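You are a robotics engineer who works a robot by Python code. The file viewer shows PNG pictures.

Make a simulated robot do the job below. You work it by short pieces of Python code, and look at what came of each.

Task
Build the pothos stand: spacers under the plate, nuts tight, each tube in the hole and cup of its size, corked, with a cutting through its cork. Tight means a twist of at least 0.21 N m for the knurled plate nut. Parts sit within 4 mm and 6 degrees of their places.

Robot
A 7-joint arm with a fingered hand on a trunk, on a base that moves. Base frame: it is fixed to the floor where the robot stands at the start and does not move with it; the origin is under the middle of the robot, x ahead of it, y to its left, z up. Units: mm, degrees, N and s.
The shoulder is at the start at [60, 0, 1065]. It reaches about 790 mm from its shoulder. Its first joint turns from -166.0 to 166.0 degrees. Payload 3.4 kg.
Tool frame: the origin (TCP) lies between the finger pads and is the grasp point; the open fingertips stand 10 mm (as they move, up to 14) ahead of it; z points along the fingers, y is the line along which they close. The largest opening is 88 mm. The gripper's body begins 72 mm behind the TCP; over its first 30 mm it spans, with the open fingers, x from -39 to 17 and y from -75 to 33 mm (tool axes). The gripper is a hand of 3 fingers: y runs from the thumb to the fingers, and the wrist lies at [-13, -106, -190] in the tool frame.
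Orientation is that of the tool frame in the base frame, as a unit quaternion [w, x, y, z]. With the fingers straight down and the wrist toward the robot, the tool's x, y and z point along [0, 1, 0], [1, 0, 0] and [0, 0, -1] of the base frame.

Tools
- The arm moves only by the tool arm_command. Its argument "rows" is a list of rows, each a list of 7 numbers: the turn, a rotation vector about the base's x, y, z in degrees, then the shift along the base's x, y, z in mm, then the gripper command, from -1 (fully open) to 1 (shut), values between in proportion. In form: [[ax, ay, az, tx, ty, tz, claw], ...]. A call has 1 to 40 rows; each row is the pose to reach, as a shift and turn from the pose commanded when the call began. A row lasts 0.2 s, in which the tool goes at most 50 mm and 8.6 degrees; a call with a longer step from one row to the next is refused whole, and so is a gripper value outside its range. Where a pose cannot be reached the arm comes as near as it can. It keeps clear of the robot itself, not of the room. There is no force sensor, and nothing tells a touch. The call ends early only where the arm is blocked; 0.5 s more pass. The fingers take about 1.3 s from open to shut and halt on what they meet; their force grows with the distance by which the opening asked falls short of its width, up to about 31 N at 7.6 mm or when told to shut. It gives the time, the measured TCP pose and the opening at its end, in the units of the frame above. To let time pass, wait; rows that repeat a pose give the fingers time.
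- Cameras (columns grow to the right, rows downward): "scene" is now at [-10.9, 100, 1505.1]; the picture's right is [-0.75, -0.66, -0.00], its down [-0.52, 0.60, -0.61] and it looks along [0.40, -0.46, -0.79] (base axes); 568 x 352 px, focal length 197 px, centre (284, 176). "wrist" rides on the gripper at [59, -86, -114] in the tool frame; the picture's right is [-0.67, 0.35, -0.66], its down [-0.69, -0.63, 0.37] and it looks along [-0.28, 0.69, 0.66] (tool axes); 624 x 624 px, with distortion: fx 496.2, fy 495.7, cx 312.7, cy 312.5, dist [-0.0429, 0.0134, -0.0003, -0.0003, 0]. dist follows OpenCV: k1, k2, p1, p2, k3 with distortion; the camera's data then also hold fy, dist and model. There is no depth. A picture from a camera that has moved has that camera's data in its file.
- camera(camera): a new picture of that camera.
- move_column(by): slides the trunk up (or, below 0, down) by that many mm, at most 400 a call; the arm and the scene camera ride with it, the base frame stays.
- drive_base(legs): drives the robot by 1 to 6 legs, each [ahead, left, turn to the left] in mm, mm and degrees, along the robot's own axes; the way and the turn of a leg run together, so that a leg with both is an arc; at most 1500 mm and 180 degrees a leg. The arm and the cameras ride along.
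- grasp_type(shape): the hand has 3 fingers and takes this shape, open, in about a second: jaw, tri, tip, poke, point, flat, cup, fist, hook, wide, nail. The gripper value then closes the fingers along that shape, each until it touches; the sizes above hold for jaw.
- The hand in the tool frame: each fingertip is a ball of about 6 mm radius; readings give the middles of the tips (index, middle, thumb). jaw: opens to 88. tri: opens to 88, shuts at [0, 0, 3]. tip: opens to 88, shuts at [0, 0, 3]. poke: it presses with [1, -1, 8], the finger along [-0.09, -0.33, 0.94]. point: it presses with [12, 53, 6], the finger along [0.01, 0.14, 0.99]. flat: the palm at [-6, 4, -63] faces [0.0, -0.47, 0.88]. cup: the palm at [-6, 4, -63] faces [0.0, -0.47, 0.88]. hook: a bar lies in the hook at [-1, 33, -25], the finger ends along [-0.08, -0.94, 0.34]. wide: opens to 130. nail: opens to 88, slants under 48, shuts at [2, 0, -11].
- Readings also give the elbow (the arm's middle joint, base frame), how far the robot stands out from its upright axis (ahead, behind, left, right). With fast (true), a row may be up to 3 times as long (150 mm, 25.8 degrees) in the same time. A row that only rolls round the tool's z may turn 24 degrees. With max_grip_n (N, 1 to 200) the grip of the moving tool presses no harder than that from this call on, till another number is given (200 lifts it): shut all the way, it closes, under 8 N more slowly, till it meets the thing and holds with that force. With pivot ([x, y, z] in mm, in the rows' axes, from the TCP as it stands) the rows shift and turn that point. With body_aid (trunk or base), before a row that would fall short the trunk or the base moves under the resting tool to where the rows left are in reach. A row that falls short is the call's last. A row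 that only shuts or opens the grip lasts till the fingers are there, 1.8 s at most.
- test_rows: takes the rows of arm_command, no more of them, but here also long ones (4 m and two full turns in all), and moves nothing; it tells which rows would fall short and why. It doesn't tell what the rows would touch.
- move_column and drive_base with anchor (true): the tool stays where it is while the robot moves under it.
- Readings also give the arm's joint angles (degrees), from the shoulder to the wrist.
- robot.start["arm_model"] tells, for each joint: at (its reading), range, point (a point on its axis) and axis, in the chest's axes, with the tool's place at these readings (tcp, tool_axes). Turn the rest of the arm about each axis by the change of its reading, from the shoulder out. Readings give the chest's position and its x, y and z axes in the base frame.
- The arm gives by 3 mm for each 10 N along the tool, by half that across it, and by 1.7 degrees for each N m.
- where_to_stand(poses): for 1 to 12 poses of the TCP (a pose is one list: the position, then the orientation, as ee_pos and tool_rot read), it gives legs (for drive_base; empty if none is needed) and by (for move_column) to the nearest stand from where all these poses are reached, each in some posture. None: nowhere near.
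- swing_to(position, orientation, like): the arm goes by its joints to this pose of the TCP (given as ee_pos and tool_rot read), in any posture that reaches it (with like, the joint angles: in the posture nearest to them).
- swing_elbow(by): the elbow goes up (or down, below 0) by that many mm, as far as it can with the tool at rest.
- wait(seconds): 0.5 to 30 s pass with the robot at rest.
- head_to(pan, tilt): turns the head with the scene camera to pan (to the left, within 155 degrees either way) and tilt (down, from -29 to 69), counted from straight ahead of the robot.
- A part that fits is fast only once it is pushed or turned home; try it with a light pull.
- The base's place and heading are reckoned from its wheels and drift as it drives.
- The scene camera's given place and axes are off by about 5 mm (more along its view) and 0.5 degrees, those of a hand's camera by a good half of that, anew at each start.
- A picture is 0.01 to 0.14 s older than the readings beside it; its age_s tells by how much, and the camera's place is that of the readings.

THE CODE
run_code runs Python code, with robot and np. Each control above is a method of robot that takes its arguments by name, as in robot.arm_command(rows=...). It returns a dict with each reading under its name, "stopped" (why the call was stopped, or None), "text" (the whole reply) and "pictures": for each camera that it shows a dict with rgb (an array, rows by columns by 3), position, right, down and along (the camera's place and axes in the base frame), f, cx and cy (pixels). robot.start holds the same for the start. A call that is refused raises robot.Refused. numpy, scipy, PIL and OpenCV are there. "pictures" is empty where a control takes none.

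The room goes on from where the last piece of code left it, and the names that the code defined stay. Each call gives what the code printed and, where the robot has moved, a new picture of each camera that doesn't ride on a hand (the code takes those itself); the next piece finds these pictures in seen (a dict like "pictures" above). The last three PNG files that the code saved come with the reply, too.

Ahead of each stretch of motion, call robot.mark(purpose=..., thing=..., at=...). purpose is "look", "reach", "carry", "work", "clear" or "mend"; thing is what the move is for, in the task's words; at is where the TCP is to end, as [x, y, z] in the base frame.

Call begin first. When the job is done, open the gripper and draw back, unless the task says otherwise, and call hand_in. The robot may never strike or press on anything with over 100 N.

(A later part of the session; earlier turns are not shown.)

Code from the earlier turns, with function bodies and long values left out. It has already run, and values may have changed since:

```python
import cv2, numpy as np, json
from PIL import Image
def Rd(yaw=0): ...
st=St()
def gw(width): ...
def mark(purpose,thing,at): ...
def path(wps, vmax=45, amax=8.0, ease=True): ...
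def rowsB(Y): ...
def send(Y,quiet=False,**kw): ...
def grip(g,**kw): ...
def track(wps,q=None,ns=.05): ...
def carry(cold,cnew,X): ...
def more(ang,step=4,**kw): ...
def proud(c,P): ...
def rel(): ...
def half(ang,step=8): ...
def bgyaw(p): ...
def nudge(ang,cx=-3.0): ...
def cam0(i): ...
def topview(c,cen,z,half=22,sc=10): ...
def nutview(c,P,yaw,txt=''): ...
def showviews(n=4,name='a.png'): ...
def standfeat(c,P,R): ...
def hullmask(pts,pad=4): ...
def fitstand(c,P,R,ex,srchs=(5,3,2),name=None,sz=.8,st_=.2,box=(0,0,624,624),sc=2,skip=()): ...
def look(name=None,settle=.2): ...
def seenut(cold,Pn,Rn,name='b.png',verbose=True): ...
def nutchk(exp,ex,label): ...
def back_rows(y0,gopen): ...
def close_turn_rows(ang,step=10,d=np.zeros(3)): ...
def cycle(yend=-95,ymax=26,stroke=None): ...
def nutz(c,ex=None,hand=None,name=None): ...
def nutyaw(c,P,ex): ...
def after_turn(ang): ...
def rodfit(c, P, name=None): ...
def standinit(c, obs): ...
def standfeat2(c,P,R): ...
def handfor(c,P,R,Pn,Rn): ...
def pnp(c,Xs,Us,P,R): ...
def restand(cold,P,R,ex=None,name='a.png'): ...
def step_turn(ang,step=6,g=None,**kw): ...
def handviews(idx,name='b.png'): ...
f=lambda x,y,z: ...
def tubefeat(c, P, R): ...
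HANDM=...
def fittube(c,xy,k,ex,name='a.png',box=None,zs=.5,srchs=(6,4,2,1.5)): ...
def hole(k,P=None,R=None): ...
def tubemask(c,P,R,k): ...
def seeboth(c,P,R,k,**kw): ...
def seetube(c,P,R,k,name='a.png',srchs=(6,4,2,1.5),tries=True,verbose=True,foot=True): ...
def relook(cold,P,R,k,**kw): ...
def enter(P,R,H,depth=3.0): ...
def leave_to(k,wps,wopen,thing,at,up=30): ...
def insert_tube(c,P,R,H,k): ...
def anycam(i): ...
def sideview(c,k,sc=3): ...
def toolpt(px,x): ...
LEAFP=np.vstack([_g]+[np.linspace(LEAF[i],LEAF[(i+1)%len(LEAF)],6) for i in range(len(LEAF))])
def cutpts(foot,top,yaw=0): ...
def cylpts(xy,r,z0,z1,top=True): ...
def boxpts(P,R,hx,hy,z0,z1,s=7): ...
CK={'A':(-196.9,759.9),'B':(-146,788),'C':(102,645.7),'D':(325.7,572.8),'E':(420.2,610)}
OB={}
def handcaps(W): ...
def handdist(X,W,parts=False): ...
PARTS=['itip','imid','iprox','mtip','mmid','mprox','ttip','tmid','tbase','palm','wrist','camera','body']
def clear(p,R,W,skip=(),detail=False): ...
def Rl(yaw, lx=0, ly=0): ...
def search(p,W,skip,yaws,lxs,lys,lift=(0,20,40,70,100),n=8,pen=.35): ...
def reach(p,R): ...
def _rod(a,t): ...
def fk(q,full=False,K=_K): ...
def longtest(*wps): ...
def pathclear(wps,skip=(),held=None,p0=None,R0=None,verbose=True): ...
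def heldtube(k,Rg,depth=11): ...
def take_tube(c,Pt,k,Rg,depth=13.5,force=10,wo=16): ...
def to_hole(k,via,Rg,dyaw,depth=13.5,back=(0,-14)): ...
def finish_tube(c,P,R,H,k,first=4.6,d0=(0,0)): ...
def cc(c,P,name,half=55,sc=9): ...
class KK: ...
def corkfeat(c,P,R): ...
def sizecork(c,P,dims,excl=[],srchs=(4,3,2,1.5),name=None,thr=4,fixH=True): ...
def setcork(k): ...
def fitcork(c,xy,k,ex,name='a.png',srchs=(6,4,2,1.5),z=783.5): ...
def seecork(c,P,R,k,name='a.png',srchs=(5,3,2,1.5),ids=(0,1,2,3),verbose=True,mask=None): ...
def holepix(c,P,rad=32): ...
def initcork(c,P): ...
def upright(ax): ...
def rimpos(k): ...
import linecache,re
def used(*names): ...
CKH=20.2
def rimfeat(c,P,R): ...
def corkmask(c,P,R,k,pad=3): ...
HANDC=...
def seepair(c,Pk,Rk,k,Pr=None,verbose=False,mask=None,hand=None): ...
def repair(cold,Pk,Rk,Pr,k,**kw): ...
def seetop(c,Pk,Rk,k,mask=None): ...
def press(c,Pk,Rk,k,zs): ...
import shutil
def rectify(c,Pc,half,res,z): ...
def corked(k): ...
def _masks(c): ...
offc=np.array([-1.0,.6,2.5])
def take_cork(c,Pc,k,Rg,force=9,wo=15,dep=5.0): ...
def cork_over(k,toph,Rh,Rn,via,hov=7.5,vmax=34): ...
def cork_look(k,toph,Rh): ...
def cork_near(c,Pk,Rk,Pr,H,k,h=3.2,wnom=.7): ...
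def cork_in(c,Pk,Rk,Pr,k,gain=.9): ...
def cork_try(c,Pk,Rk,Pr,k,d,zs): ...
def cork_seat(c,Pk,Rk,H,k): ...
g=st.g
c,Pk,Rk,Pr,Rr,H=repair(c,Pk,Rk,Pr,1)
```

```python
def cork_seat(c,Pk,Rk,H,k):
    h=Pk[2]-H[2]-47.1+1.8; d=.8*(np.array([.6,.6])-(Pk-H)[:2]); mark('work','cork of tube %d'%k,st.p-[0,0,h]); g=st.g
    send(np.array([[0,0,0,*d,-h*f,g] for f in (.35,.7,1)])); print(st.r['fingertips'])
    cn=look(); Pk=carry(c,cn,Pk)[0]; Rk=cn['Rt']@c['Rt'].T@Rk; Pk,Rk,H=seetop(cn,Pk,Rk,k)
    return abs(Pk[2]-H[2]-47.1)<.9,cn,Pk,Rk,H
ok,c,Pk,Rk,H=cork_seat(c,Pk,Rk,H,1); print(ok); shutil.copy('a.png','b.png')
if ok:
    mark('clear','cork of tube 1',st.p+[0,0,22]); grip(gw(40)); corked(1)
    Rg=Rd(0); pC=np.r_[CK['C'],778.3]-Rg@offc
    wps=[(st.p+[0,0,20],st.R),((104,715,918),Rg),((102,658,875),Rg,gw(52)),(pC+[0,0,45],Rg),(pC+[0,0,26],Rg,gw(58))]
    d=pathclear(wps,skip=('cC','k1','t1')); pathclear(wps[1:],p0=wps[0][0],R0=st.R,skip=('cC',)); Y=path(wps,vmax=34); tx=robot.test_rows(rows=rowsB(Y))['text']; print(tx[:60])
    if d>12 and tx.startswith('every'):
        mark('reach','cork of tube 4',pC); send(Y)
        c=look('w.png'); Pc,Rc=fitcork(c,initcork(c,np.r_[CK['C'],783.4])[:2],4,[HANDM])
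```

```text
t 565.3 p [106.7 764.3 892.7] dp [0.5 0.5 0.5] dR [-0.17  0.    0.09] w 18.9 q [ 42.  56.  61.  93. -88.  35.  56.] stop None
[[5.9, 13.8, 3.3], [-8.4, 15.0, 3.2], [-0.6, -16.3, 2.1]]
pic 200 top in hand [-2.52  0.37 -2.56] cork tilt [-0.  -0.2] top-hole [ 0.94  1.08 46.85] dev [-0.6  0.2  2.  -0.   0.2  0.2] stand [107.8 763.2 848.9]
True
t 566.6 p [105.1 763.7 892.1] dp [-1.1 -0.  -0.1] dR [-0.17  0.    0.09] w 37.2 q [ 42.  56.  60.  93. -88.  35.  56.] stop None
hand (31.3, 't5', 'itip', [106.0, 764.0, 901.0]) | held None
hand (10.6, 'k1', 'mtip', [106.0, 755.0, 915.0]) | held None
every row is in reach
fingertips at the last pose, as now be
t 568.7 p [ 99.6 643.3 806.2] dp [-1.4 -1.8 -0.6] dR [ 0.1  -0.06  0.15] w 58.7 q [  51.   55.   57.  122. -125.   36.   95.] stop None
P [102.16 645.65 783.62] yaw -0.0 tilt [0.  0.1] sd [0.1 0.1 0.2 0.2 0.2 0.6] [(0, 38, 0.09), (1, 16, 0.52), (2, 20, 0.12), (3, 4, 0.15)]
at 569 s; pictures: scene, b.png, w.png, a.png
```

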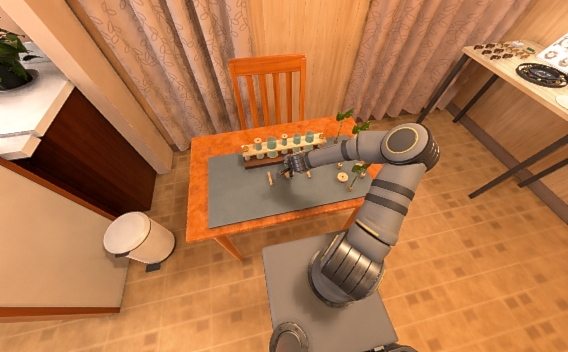

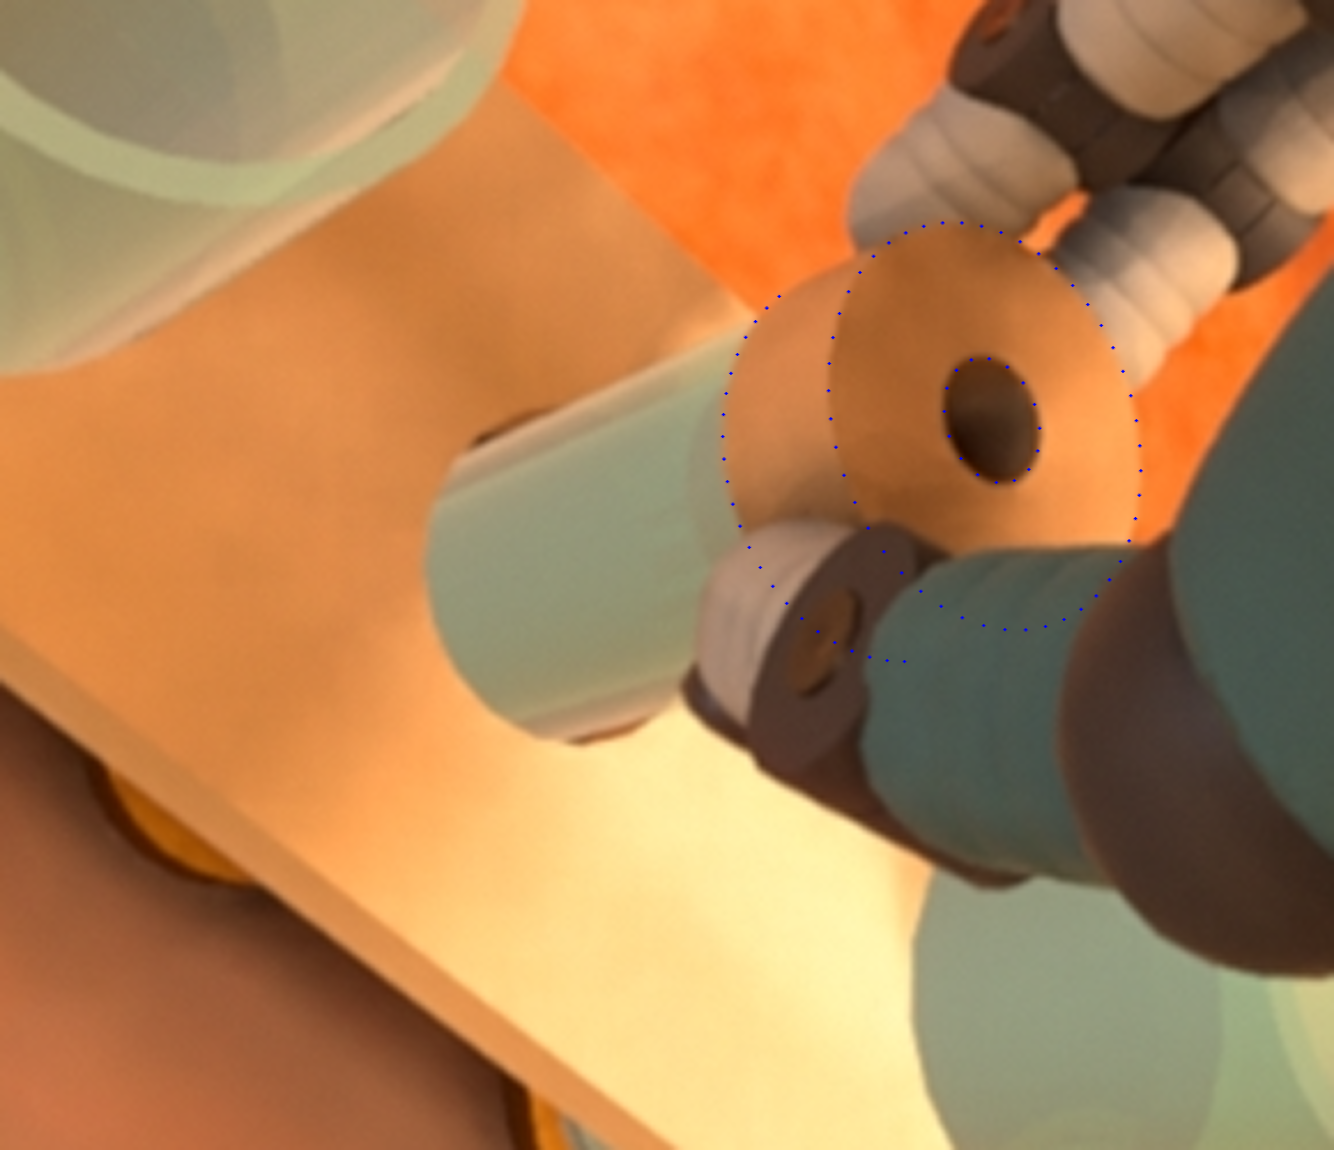

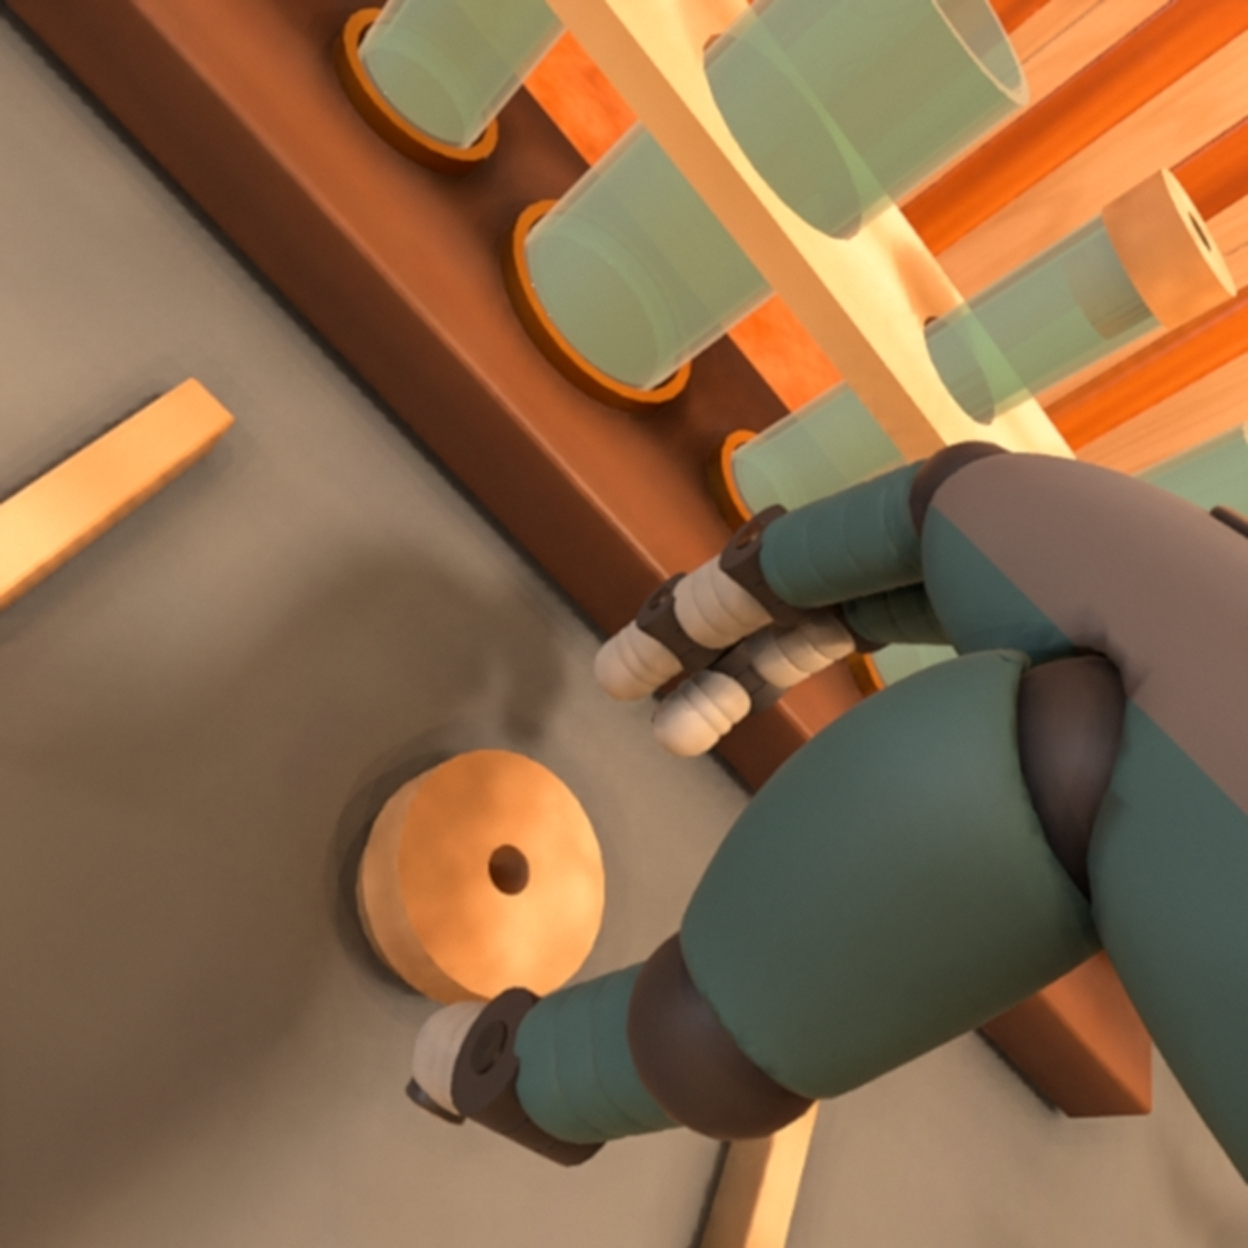

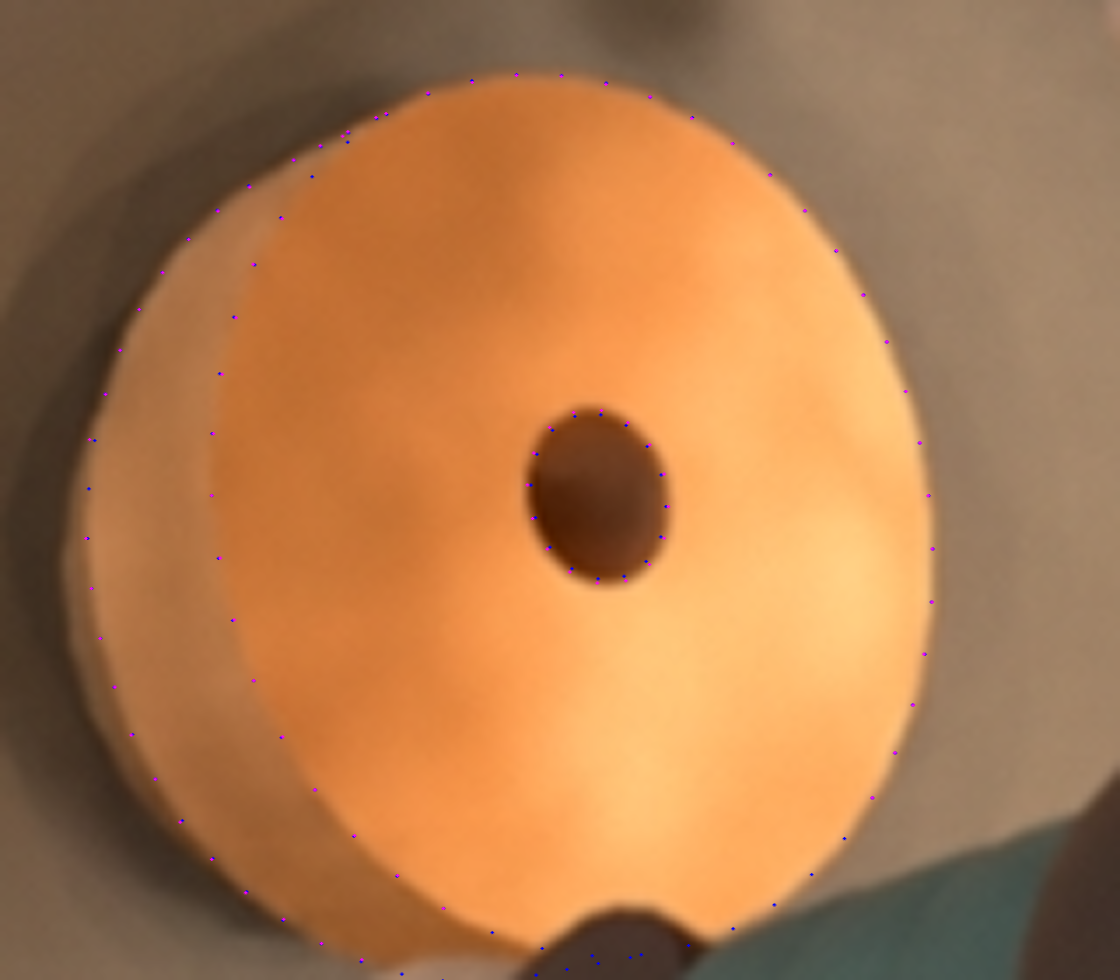

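```python
HANDC4=[(335,350),(345,285),(360,268),(445,232),(470,215),(624,250),(624,624),(440,548),(370,553),(320,545),(295,555),(218,510),(226,472),(248,458),(285,456),(338,456),(350,420),(368,402)]
ok,toph,Rh=take_cork(c,Pc,4,Rg)
if ok:
    p0=st.p.copy(); Y,t,ok=cork_over(4,toph,Rh,Rd(0),[(p0+[0,0,25],Rg),(p0+[25,5,95],Rg),((185,715,930),)])
    if ok:
        del OB['cC']; mark('carry','cork of tube 4',t); send(Y); c,Pk,Rk,Pr,Rr,H=cork_look(4,toph,Rh)
```

```text
t 569.9 p [103.2 645.9 781.8] dp [0.8 0.1 0.6] dR [ 0.1  -0.06  0.15] w 56.8 q [  50.   60.   55.  121. -131.   37.   97.] stop None
t 571.1 p [103.2 645.7 781.7] dp [ 0.8 -0.1  0.5] dR [ 0.1  -0.06  0.15] w 34.5 q [  50.   60.   55.  121. -131.   37.   97.] stop None
[[5.4, 22.2, 3.1], [-9.8, 22.2, 3.1], [-0.3, -23.3, 1.8]]
P [101.63 645.92 784.7 ] yaw 0.0 tilt [ 0.9 -0.2] sd [0.1 0.2 0.3 0.3 0.3 0.6] [(0, 27, 0.13), (1, 16, 0.23), (2, 15, 0.16), (3, 4, 0.21)]
top in hand [ 1.22 -0.27 -2.81]
0.544439986440033
hand (31.5, 'base', 'mprox', [102.0, 646.0, 790.0]) | held (25.9, 't3', [225.0, 762.0, 910.0])
10 every row is in reach
fingertips at the last pose, as now bent (base frame): [[640.0, -504.0, 907.0], [634.0, -518.0, 90
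t 573.7 p [225.9 764.1 910.9] dp [1.  2.  1.2] dR [-0.08 -0.05  0.15] w 33.4 q [ 55.  59.  65.  86. -73.  37.  28.] stop None
[[4.3, 22.4, 4.7], [-9.8, 22.2, 3.1], [-0.3, -23.3, 1.8]]
pic 203 top in hand [ 1.12 -0.08 -2.46] plug-rim [1.48 2.03 7.95] cork tilt [-2.3  0.6] tube tilt [-0.2  0.2] rim-hole [ 0.49  0.16 36.46] top over plate 64.59 dev [1.4 2.4 2.  0.1 0.1 0. ]
at 574 s; pictures: scene, b.png, w.png, a.png
```

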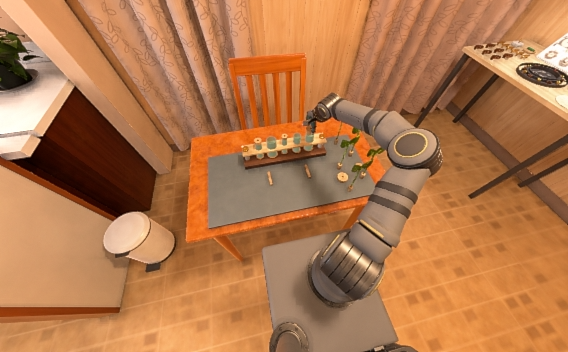

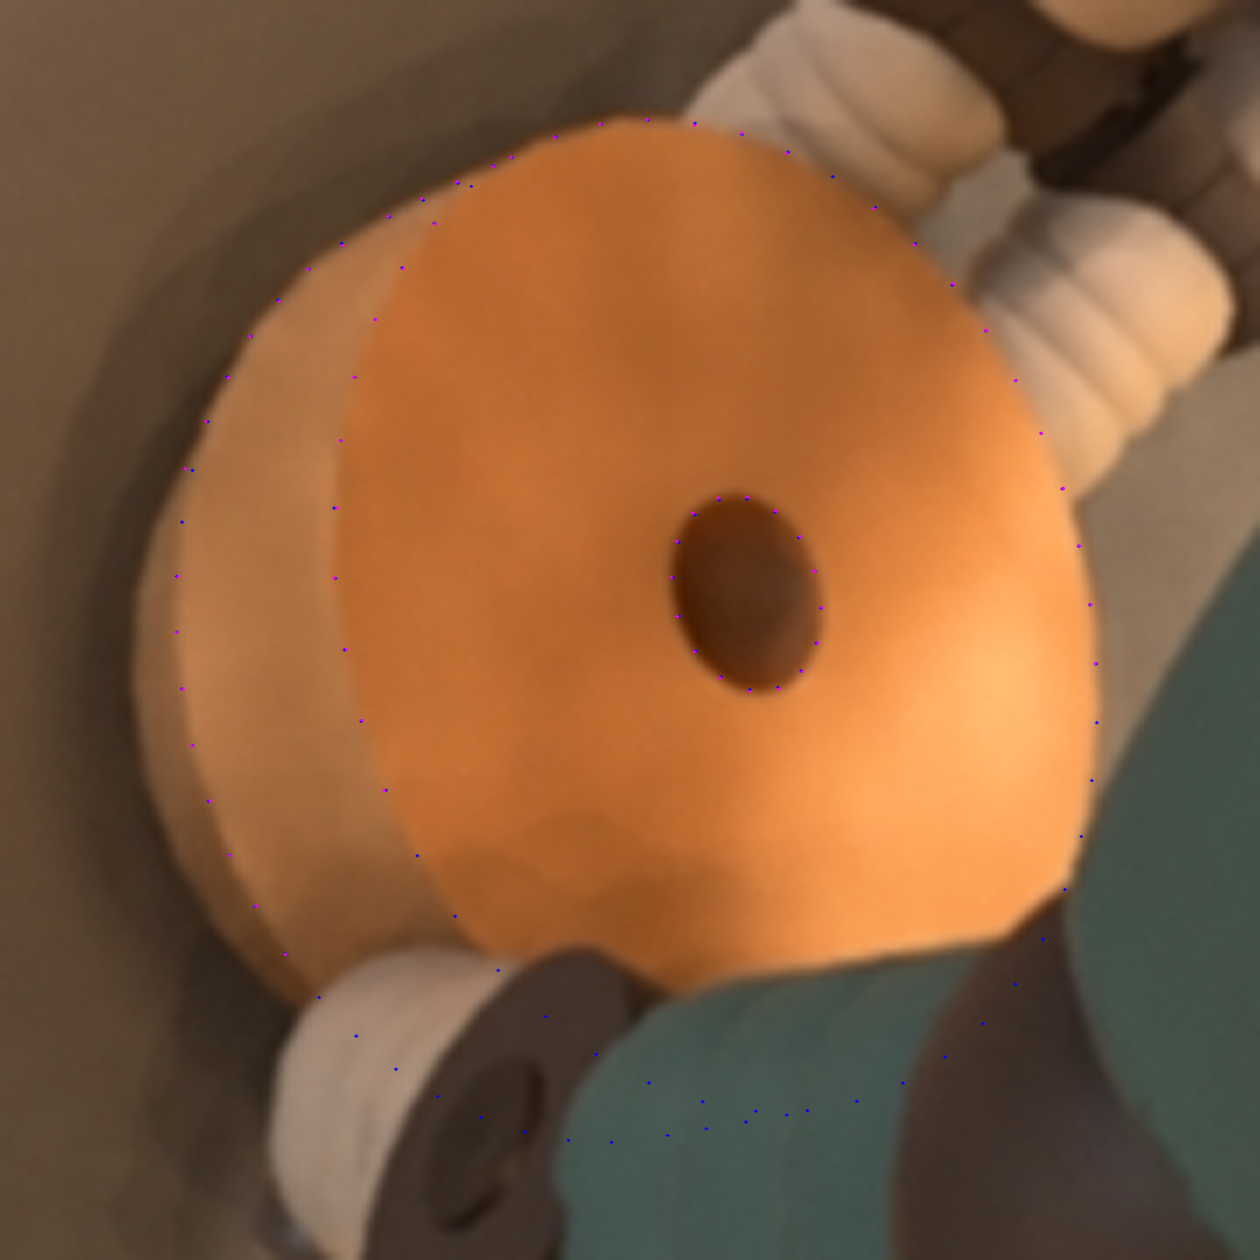

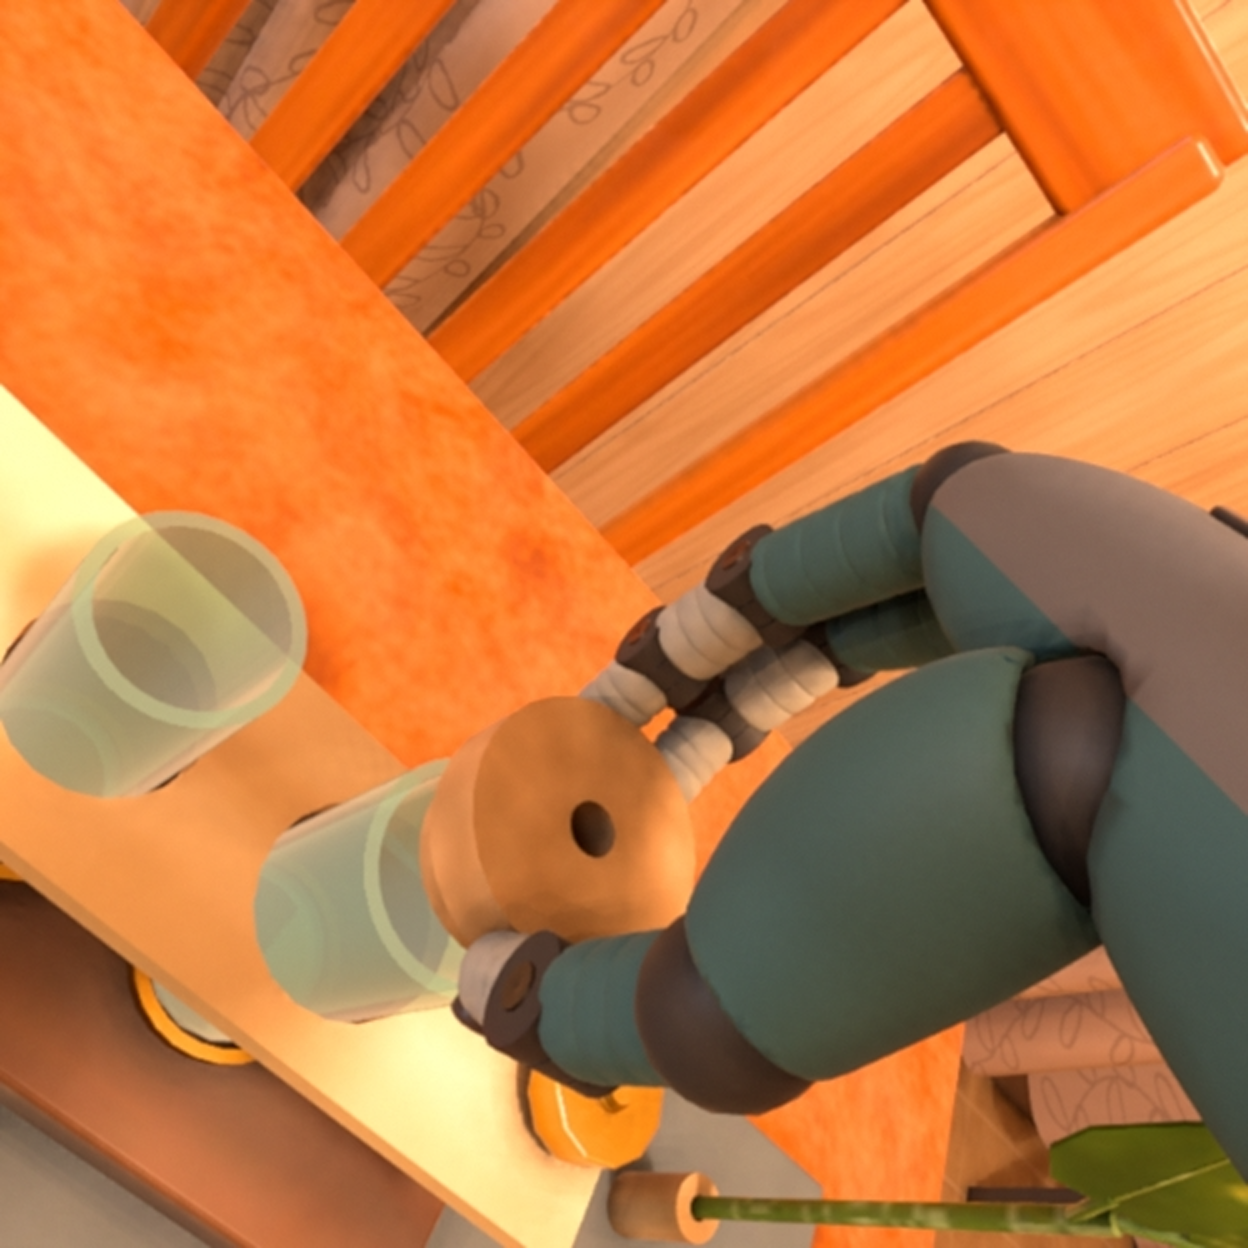

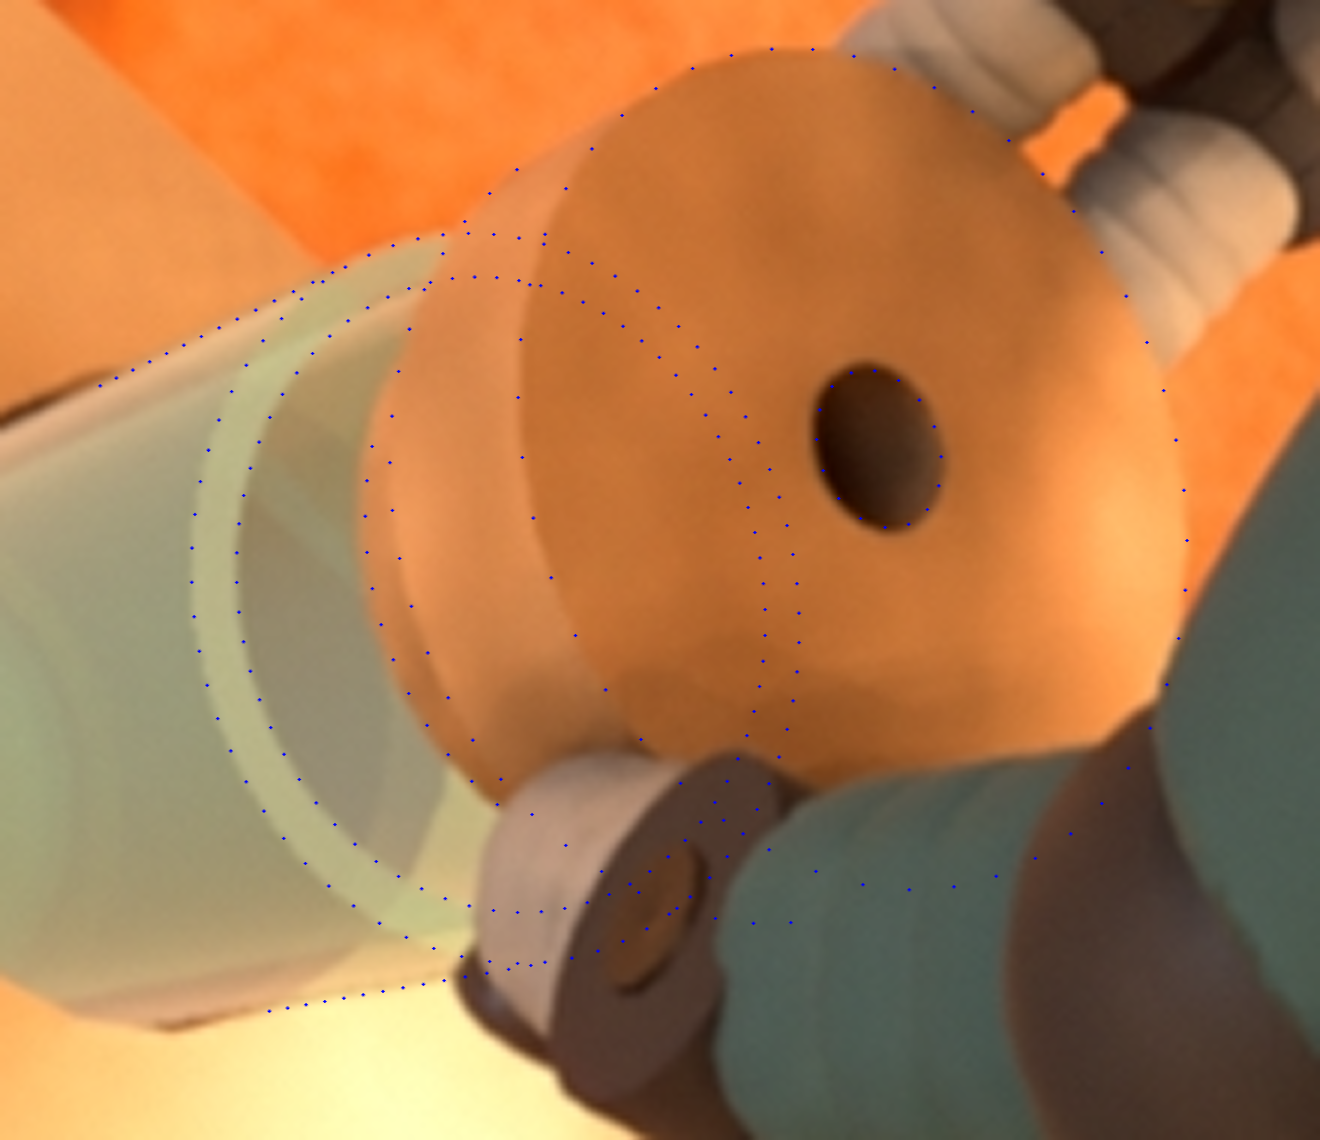

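```python
def cork_finish(c,Pk,Rk,Pr,H,k):
    c,Pk,Rk,Pr,Rr,H=cork_near(c,Pk,Rk,Pr,H,k,h=3.4)
    e=Pk-CKH*Rk[:,2]-Pr
    if np.linalg.norm(e[:2])>1.6 or e[2]<1.5: print('check'); return False,c,Pk,Rk,Pr,H
    h=e[2]; c,Pk,Rk,Pr,Rr,H=cork_try(c,Pk,Rk,Pr,k,-.7*e[:2]+[.1,.15],(-h*.35,-h*.8,-h-2.3))
    if Pk[2]-H[2]>55.3:
        tl=Rk[:2,2]; print('on the rim, tilt',np.degrees(tl).round(1))
        if np.degrees(np.linalg.norm(tl))<1.2: return False,c,Pk,Rk,Pr,H
        d=tl/np.linalg.norm(tl)*2.3; g=st.g; send(np.array([[0,0,0,*(d/2),0,g],[0,0,0,*d,-.2,g]])); c,Pk,Rk,Pr,Rr,H=repair(c,Pk,Rk,Pr,k)
        if Pk[2]-H[2]>55.3: return False,c,Pk,Rk,Pr,H
    shutil.copy('a.png','b.png')
    ok,c,Pk,Rk,H=cork_seat(c,Pk,Rk,H,k); return ok,c,Pk,Rk,Pr,H
HANDC_small=HANDC; HANDC=HANDC4
ok,c,Pk,Rk,Pr,H=cork_finish(c,Pk,Rk,Pr,H,4); print(ok)
```

```text
hole in command space [-1.05 -2.2  -0.73]
t 574.6 p [225.5 762.2 907.6] dp [0.8 1.1 1.5] dR [ 0.03 -0.06  0.15] w 33.4 q [ 56.  60.  65.  86. -72.  35.  27.] stop None
pic 204 top in hand [ 1.14 -0.06 -2.43] plug-rim [0.06 0.64 4.32] cork tilt [0.3 0. ] tube tilt [-0.1  0.4] rim-hole [ 0.32  0.21 36.45] top over plate 60.97 dev [1.3 1.8 1.8 0.  0.2 0.1]
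t 575.6 p [223.9 761.7 900.1] dp [-0.8  0.8  0.6] dR [ 0.03 -0.06  0.15] w 33.4 q [ 56.  61.  64.  87. -73.  34.  28.] stop None
pic 205 top in hand [ 1.08  0.1  -2.28] plug-rim [-0.31  0.24 -3.34] cork tilt [ 0.4 -0.3] tube tilt [0. 0.] rim-hole [ 0.49 -0.17 36.4 ] top over plate 53.26 dev [0.4 1.2 1.1 0.1 0.2 0. ]
t 576.4 p [224.4 760.2 891.9] dp [-0.6 -1.1  0.4] dR [ 0.03 -0.06  0.15] w 33.6 q [ 56.  61.  63.  87. -74.  33.  28.] stop None
[[4.3, 22.4, 4.7], [-10.1, 20.3, 3.3], [-0.3, -23.3, 1.8]]
pic 206 top in hand [ 1.34 -0.01 -2.88] cork tilt [-0.2  0.3] top-hole [ 0.1  -0.18 47.45] dev [ 0.2  0.8  2.6 -0.   0.1  0.1] stand [107.7 763.  848.3]
True
at 576 s; pictures: scene, b.png, a.png
```

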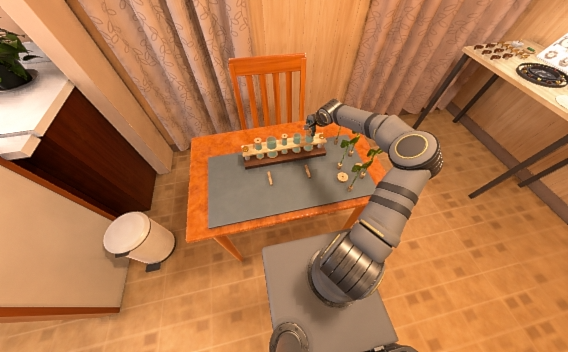

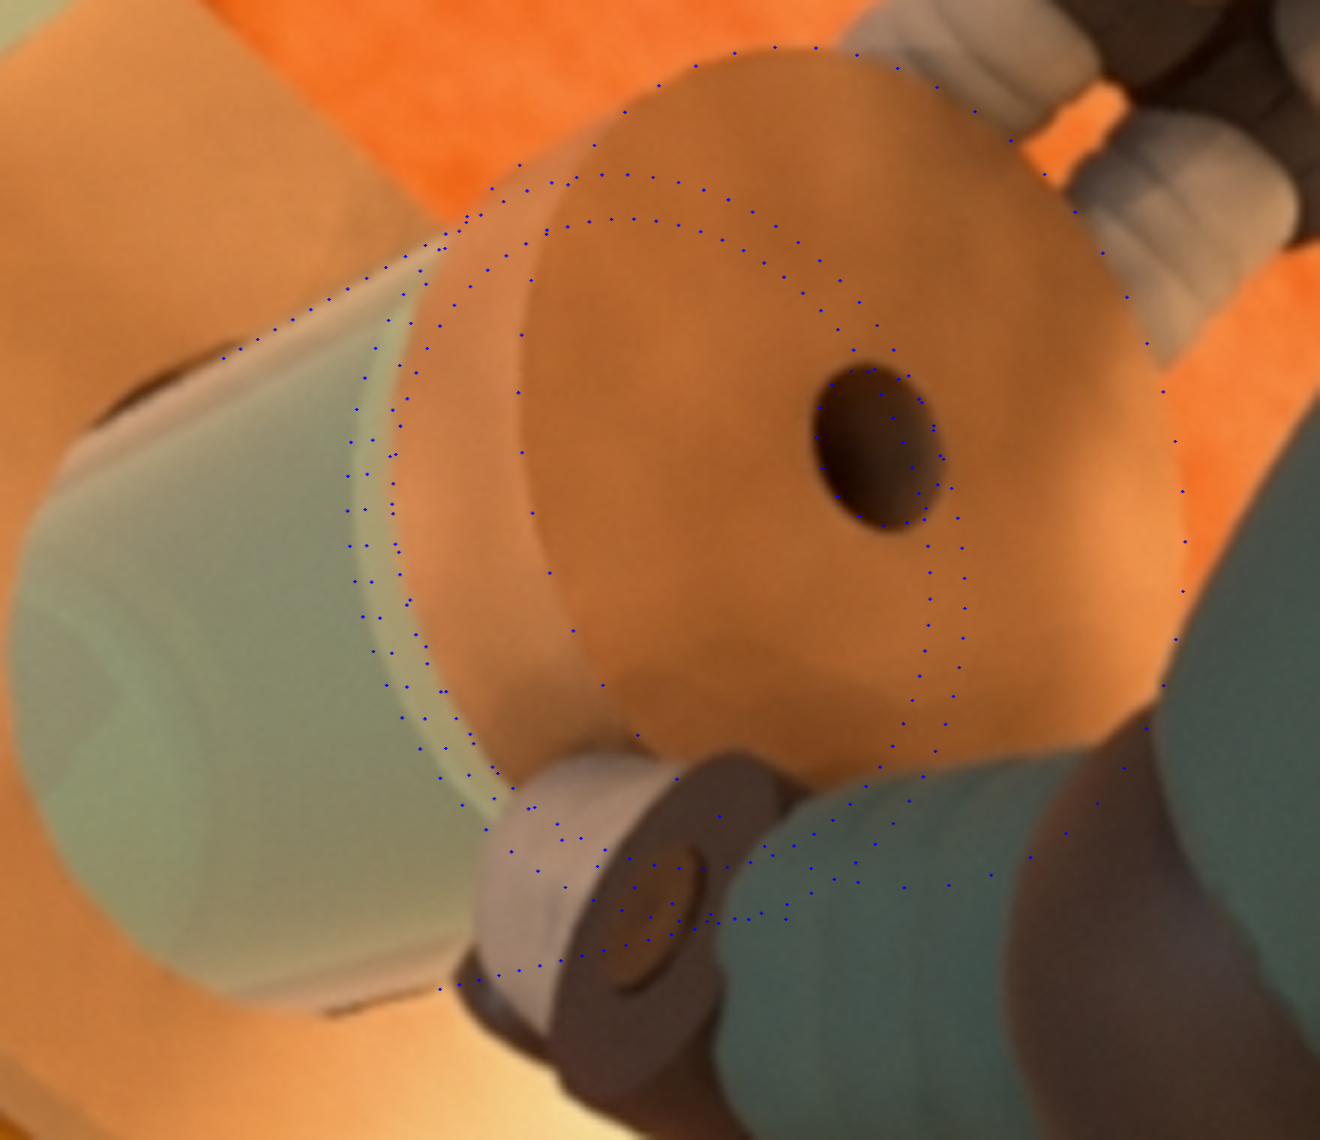

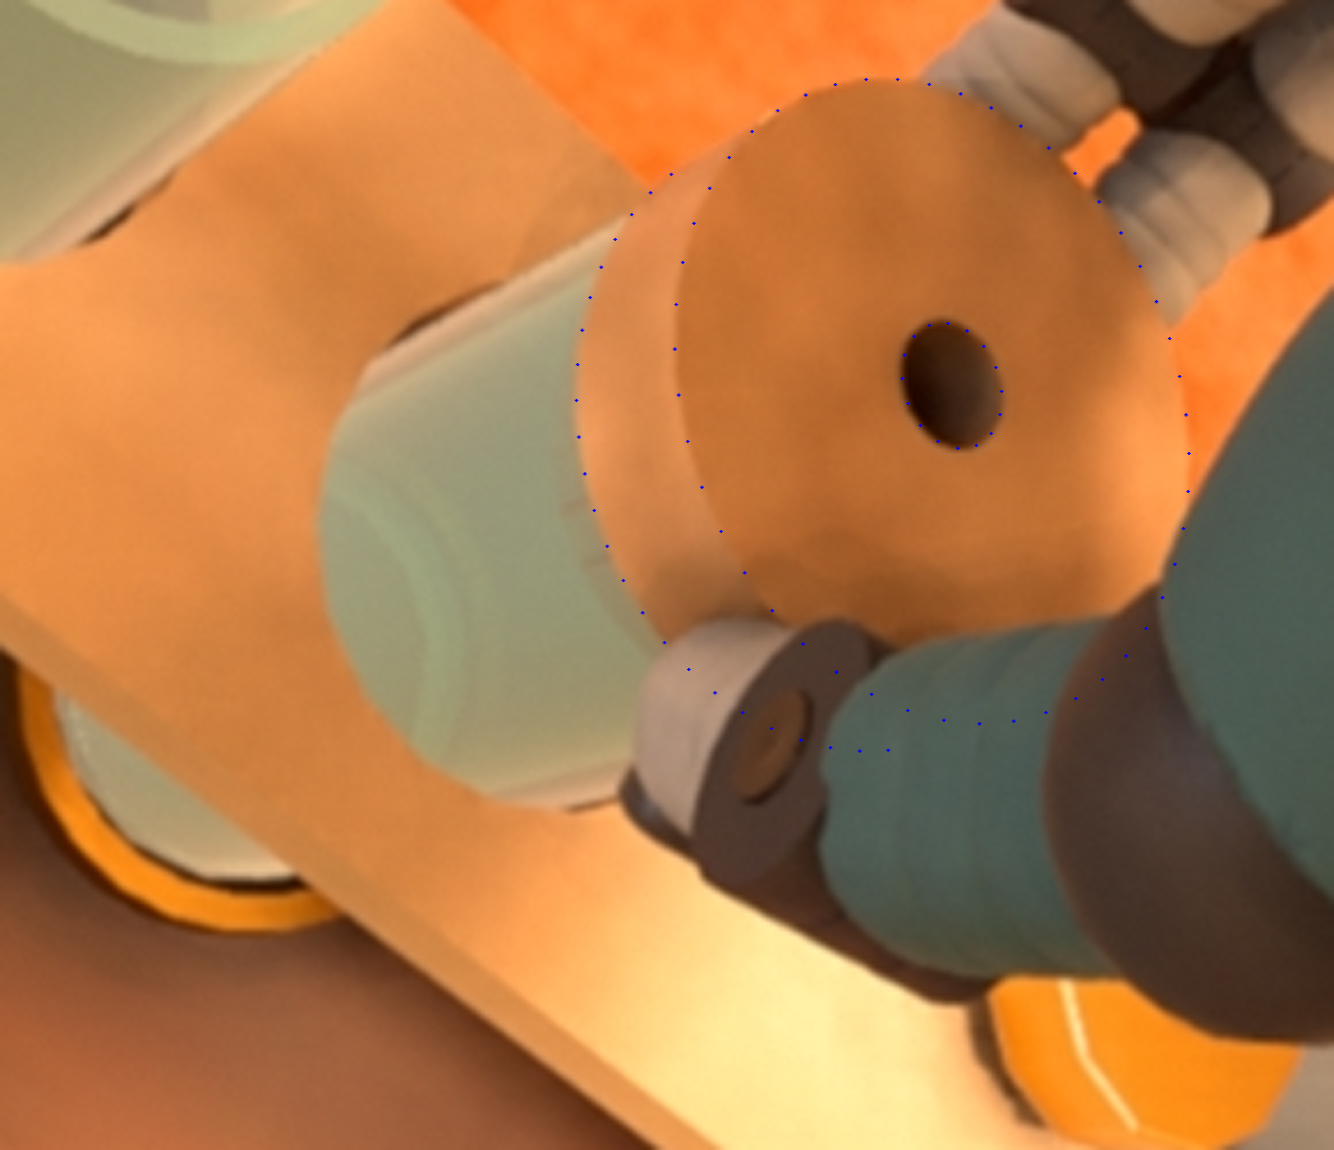

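```python
corked(4)
pD=np.r_[CK['D'],781.]; pE=np.r_[CK['E'],781.]
print('D'); search(pD,62,('cD','mat'),range(-120,-59,10),(-10,0,10),(-20,-10,0,10,20),lift=(0,15,30),n=8)
print('E'); search(pE,52,('cE','cD','mat'),list(range(60,131,10))+list(range(-130,-59,10)),(-20,-10,0,10),(-20,-10,0,10,20),lift=(0,15,30),n=14)
print(PARTS)
```

```text
D
12.6 (-100, 0, 0, (12.6, 'cut1', 'palm'), array([-107.,    6.,  190.]))
11.2 (-100, -10, 0, (16.5, 'cut1', 'body'), array([-138.,   11.,  169.]))
10.1 (-110, 0, 0, (10.1, 'cut3', 'wrist'), array([-104.,   24.,  190.]))
9.2 (-110, -10, 0, (14.5, 'cut1', 'body'), array([-134.,   35.,  169.]))
8.5 (-80, -10, -10, (14.8, 'cut3', 'palm'), array([-139.,   -4.,  168.]))
8.4 (-90, -10, 0, (13.7, 'cut1', 'palm'), array([-137.,  -13.,  169.]))
8.0 (-80, 0, -10, (11.5, 'cut3', 'palm'), array([-108.,    1.,  189.]))
7.9 (-70, 0, -10, (11.4, 'cut1', 'wrist'), array([-107.,  -17.,  189.]))
E
17.2 (100, -10, 0, (22.4, 'cut2', 'palm'), array([133.,  37., 169.]))
16.9 (70, -20, 10, (28.0, 'cut2', 'palm'), array([169., -13., 137.]))
16.4 (80, -20, 10, (27.5, 'cut4', 'palm'), array([168.,  17., 137.]))
15.2 (70, -10, 10, (21.5, 'cut2', 'wrist'), array([144.,  -4., 164.]))
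15.0 (80, -10, 10, (21.3, 'cut4', 'palm'), array([142.,  21., 164.]))
14.6 (100, -20, 0, (25.1, 'cut2', 'body'), array([160.,  41., 142.]))
14.3 (70, 0, 10, (17.8, 'cut2', 'wrist'), array([115.,   7., 185.]))
14.0 (90, -10, 0, (19.3, 'cut2', 'palm'), array([137.,  13., 169.]))
13.4 (80, 0, 10, (16.9, 'cut4', 'palm'), array([112.,  27., 185.]))
13.4 (60, -20, 20, (26.0, 'hold2', 'ttip'), array([176., -13., 127.]))
12.0 (100, 0, 0, (12.0, 'cut3', 'palm'), array([102.,  31., 190.]))
11.8 (90, 0, 0, (11.8, 'cut2', 'wrist'), array([106.,  13., 190.]))
11.1 (90, -10, 10, (17.4, 'cut4', 'palm'), array([136.,  46., 164.]))
11.0 (110, -20, 0, (21.5, 'cut4', 'wrist'), array([150.,  69., 142.]))
['itip', 'imid', 'iprox', 'mtip', 'mmid', 'mprox', 'ttip', 'tmid', 'tbase', 'palm', 'wrist', 'camera', 'body']
at 576 s; pictures: none, as the robot has not moved
```

```python
def lt(p,R,via=()):
    t=longtest(*via,(p,R)); return 'ok' if t.startswith('every') else t[:260]
via=[((200,600,930),Rd(0)),((260,480,930),Rd(60)),((500,480,880),Rd(90))]
for y,ly in ((90,0),(80,0),(80,5),(70,10),(70,5),(60,10),(100,-5)):
    R=Rl(y,0,ly); p=np.r_[CK['E'],778.4]-R@offc
    print(y,ly,[clear(p+[0,0,h],R,52,('cE','cD','mat'),True) for h in (0,22)],np.linalg.norm(p+R@[-13,-106,-190]-[120,208,1064]).round(0),lt(p,R,via))
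print(st.r.keys()); print(st.r['text'])
```

```text
90 0 [(17.2, 'cut2', 'palm'), (11.8, 'cut2', 'wrist')] 587.0 would fall short: row 4 (row 4: the arm is stretched; short by 45.0 mm and 0.0 degrees; no clear posture reaches the last pose from here; it does with the base 100.0 mm ahead and 0.0 to the left; it does with the tool turned by [-14.0, -6.0, 0.0] degrees about
80 0 [(10.3, 'cut2', 'wrist'), (5.3, 'cut2', 'wrist')] 575.0 ok
80 5 [(20.8, 'cut2', 'wrist'), (15.2, 'cut2', 'wrist')] 588.0 would fall short: row 4 (row 4: the arm is stretched; short by 46.0 mm and 3.0 degrees; no clear posture reaches the last pose from here; it does with the base 100.0 mm ahead and 0.0 to the left; it does with the tool turned by [-25.0, 16.0, 3.0] degrees about
70 10 [(18.6, 'cut4', 'body'), (18.5, 'cut2', 'wrist')] 590.0 would fall short: row 4 (row 4: the arm is stretched; short by 57.0 mm and 7.0 degrees; no clear posture reaches the last pose from here; it does with the base 100.0 mm ahead and 0.0 to the left; it does with the tool turned by [-20.0, -22.0, 0.0] degrees abou
70 5 [(13.3, 'cut2', 'wrist'), (8.3, 'cut2', 'wrist')] 575.0 ok
60 10 [(16.4, 'cut2', 'wrist'), (10.9, 'cut2', 'wrist')] 576.0 ok
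100 -5 [(7.6, 'cut2', 'palm'), (7.4, 'cut2', 'palm')] 588.0 would fall short: row 4 (row 4: the arm is stretched; short by 46.0 mm and 3.0 degrees; no clear posture reaches the last pose from here; it does with the base 100.0 mm ahead and 0.0 to the left; it does with the tool turned by [-13.0, -8.0, -1.0] degrees abou
dict_keys(['stopped', 'text', 'clock', 'ee_pos', 'tool_rot', 'grip_width', 'shape', 'fingertips', 'joint angles', 'elbow', "joints allow a turn about the tool's z of", 'trunk travel left (down, up)', 'robot x, y, heading', 'stands out', 'chest position', 'chest axes', 'head pan, tilt', 'pictures'])
clock: 576.4
ee_pos: [615.8, -499.1, 891.9]
tool_rot: [-0.003, 0.831, 0.556, 0.012]
grip_width: 33.6
shape: jaw
fingertips: [[4.3, 22.4, 4.7], [-10.1, 20.3, 3.3], [-0.3, -23.3, 1.8]]
joint angles: [55.8, 60.9, 63.4, 87.0, -73.7, 33.2, 28.3]
elbow: [219.9, -416.0, 1176.7]
joints allow a turn about the tool's z of: [100.0, -70.0]
trunk travel left (down, up): [-538.0, 52.0]
robot x, y, heading: [90.8, -167.6, -23.4]
stands out: [667.0, 269.0, 276.0, 277.0]
chest position: [90.2, -166.8, 1064.6]
chest axes: [[0.9168, -0.3994, 0.0003], [0.3994, 0.9168, -0.0001], [-0.0002, 0.0002, 1.0]]
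head pan, tilt: [-12.0, 55.9]
at 576 s; pictures: scene
```

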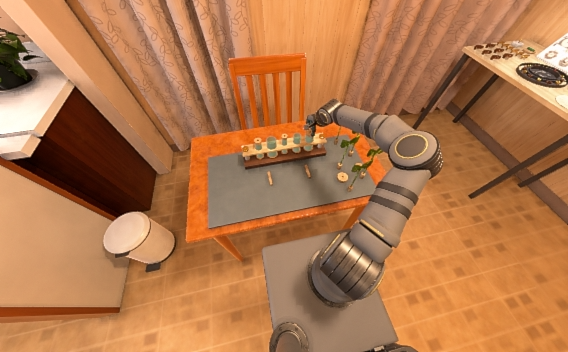

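```python
Rg=Rd(-98); pD=np.r_[CK['D'],778.6]-Rg@offc
g0=st.g; st.g=gw(54)
wps=[(st.p+[0,0,22],st.R),((205,700,920),Rd(-18)),((200,620,880),Rd(-60),gw(58)),((228,578,822),Rd(-94),gw(62)),(pD+[-40,2,24],Rg),(pD+[0,0,22],Rg)]
pathclear(wps,skip=('k4','t4','cD')); pathclear(wps[:4],skip=('k4','t4','cD')); o=track(wps); print(o[::2].round(0))
Y=path(wps,vmax=30); print(len(Y),robot.test_rows(rows=rowsB(Y))['text'][:200]); st.g=g0
print([clear(pD+[du,0,dz],Rg,62,('cD','mat'),True) for du,dz in ((0,0),(0,22),(-20,22),(-40,24),(-60,28))])
print(LEAFP.min(0),LEAFP.max(0),len(LEAFP))
im=np.full((400,400,3),255,np.uint8)
for a,b in LEAFP: cv2.circle(im,(int(200+a*4),int(330-b*4)),3,(0,120,0),-1)
Image.fromarray(im).save('a.png')
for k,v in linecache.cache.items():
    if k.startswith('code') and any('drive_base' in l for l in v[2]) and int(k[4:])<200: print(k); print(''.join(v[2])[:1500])
```

```text
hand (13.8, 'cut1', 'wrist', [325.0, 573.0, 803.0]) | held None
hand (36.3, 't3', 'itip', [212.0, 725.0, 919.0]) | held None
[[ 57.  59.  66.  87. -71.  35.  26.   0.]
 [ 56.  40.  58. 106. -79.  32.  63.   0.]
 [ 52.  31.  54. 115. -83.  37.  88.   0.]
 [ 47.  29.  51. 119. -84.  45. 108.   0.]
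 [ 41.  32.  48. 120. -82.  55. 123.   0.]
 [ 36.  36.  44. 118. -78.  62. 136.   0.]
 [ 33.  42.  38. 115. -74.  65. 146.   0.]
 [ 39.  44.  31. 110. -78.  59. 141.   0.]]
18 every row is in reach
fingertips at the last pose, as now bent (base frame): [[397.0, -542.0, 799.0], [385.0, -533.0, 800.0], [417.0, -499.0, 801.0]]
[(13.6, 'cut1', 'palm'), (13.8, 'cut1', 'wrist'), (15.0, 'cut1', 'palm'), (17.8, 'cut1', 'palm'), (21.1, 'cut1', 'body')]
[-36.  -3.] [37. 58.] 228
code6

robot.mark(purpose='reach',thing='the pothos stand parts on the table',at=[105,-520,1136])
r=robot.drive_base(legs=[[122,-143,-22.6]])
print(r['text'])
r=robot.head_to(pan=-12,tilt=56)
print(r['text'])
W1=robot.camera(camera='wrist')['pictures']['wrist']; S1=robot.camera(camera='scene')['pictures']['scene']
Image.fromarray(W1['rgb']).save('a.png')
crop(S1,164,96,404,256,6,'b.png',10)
at 576 s; pictures: scene, a.png
```

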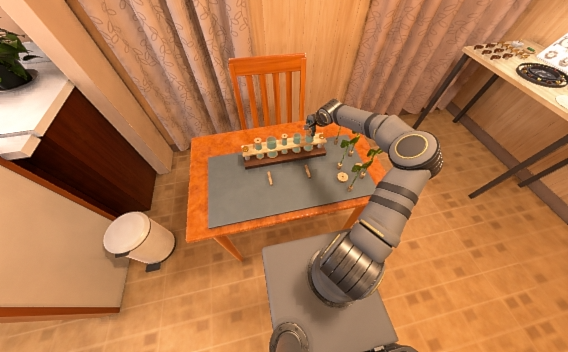

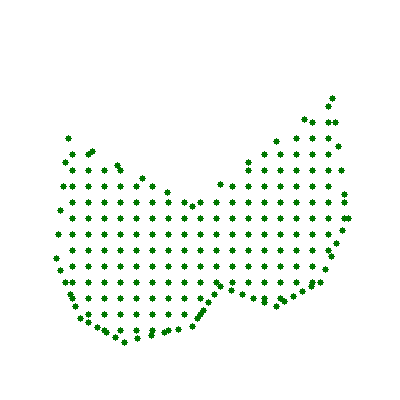

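```python
mark('clear','cork of tube 4',st.p+[0,0,22]); grip(gw(54))
mark('reach','cork of tube 5',pD); Y=path(wps,vmax=28); send(Y)
c=look('w.png'); Pc,Rc=fitcork(c,initcork(c,np.r_[CK['D'],783.4])[:2],5,[HANDM])
```

```text
t 577.7 p [224.  759.6 891.7] dp [-1.  -1.7  0.2] dR [ 0.03 -0.06  0.15] w 54.0 q [ 56.  61.  63.  87. -74.  33.  28.] stop None
t 581.8 p [324.4 572.9 802.4] dp [-0.7 -0.4 -0.7] dR [-0.23 -0.03 -0.16] w 62.9 q [ 45.  47.  36. 110. -82.  62. 141.] stop None
P [326.64 573.04 783.56] yaw -0.0 tilt [0.1 0. ] sd [0.1 0.1 0.2 0.2 0.2 0.6] [(0, 39, 0.13), (1, 16, 0.57), (2, 19, 0.08), (3, 4, 0.26)]
at 582 s; pictures: scene, w.png, a.png
```

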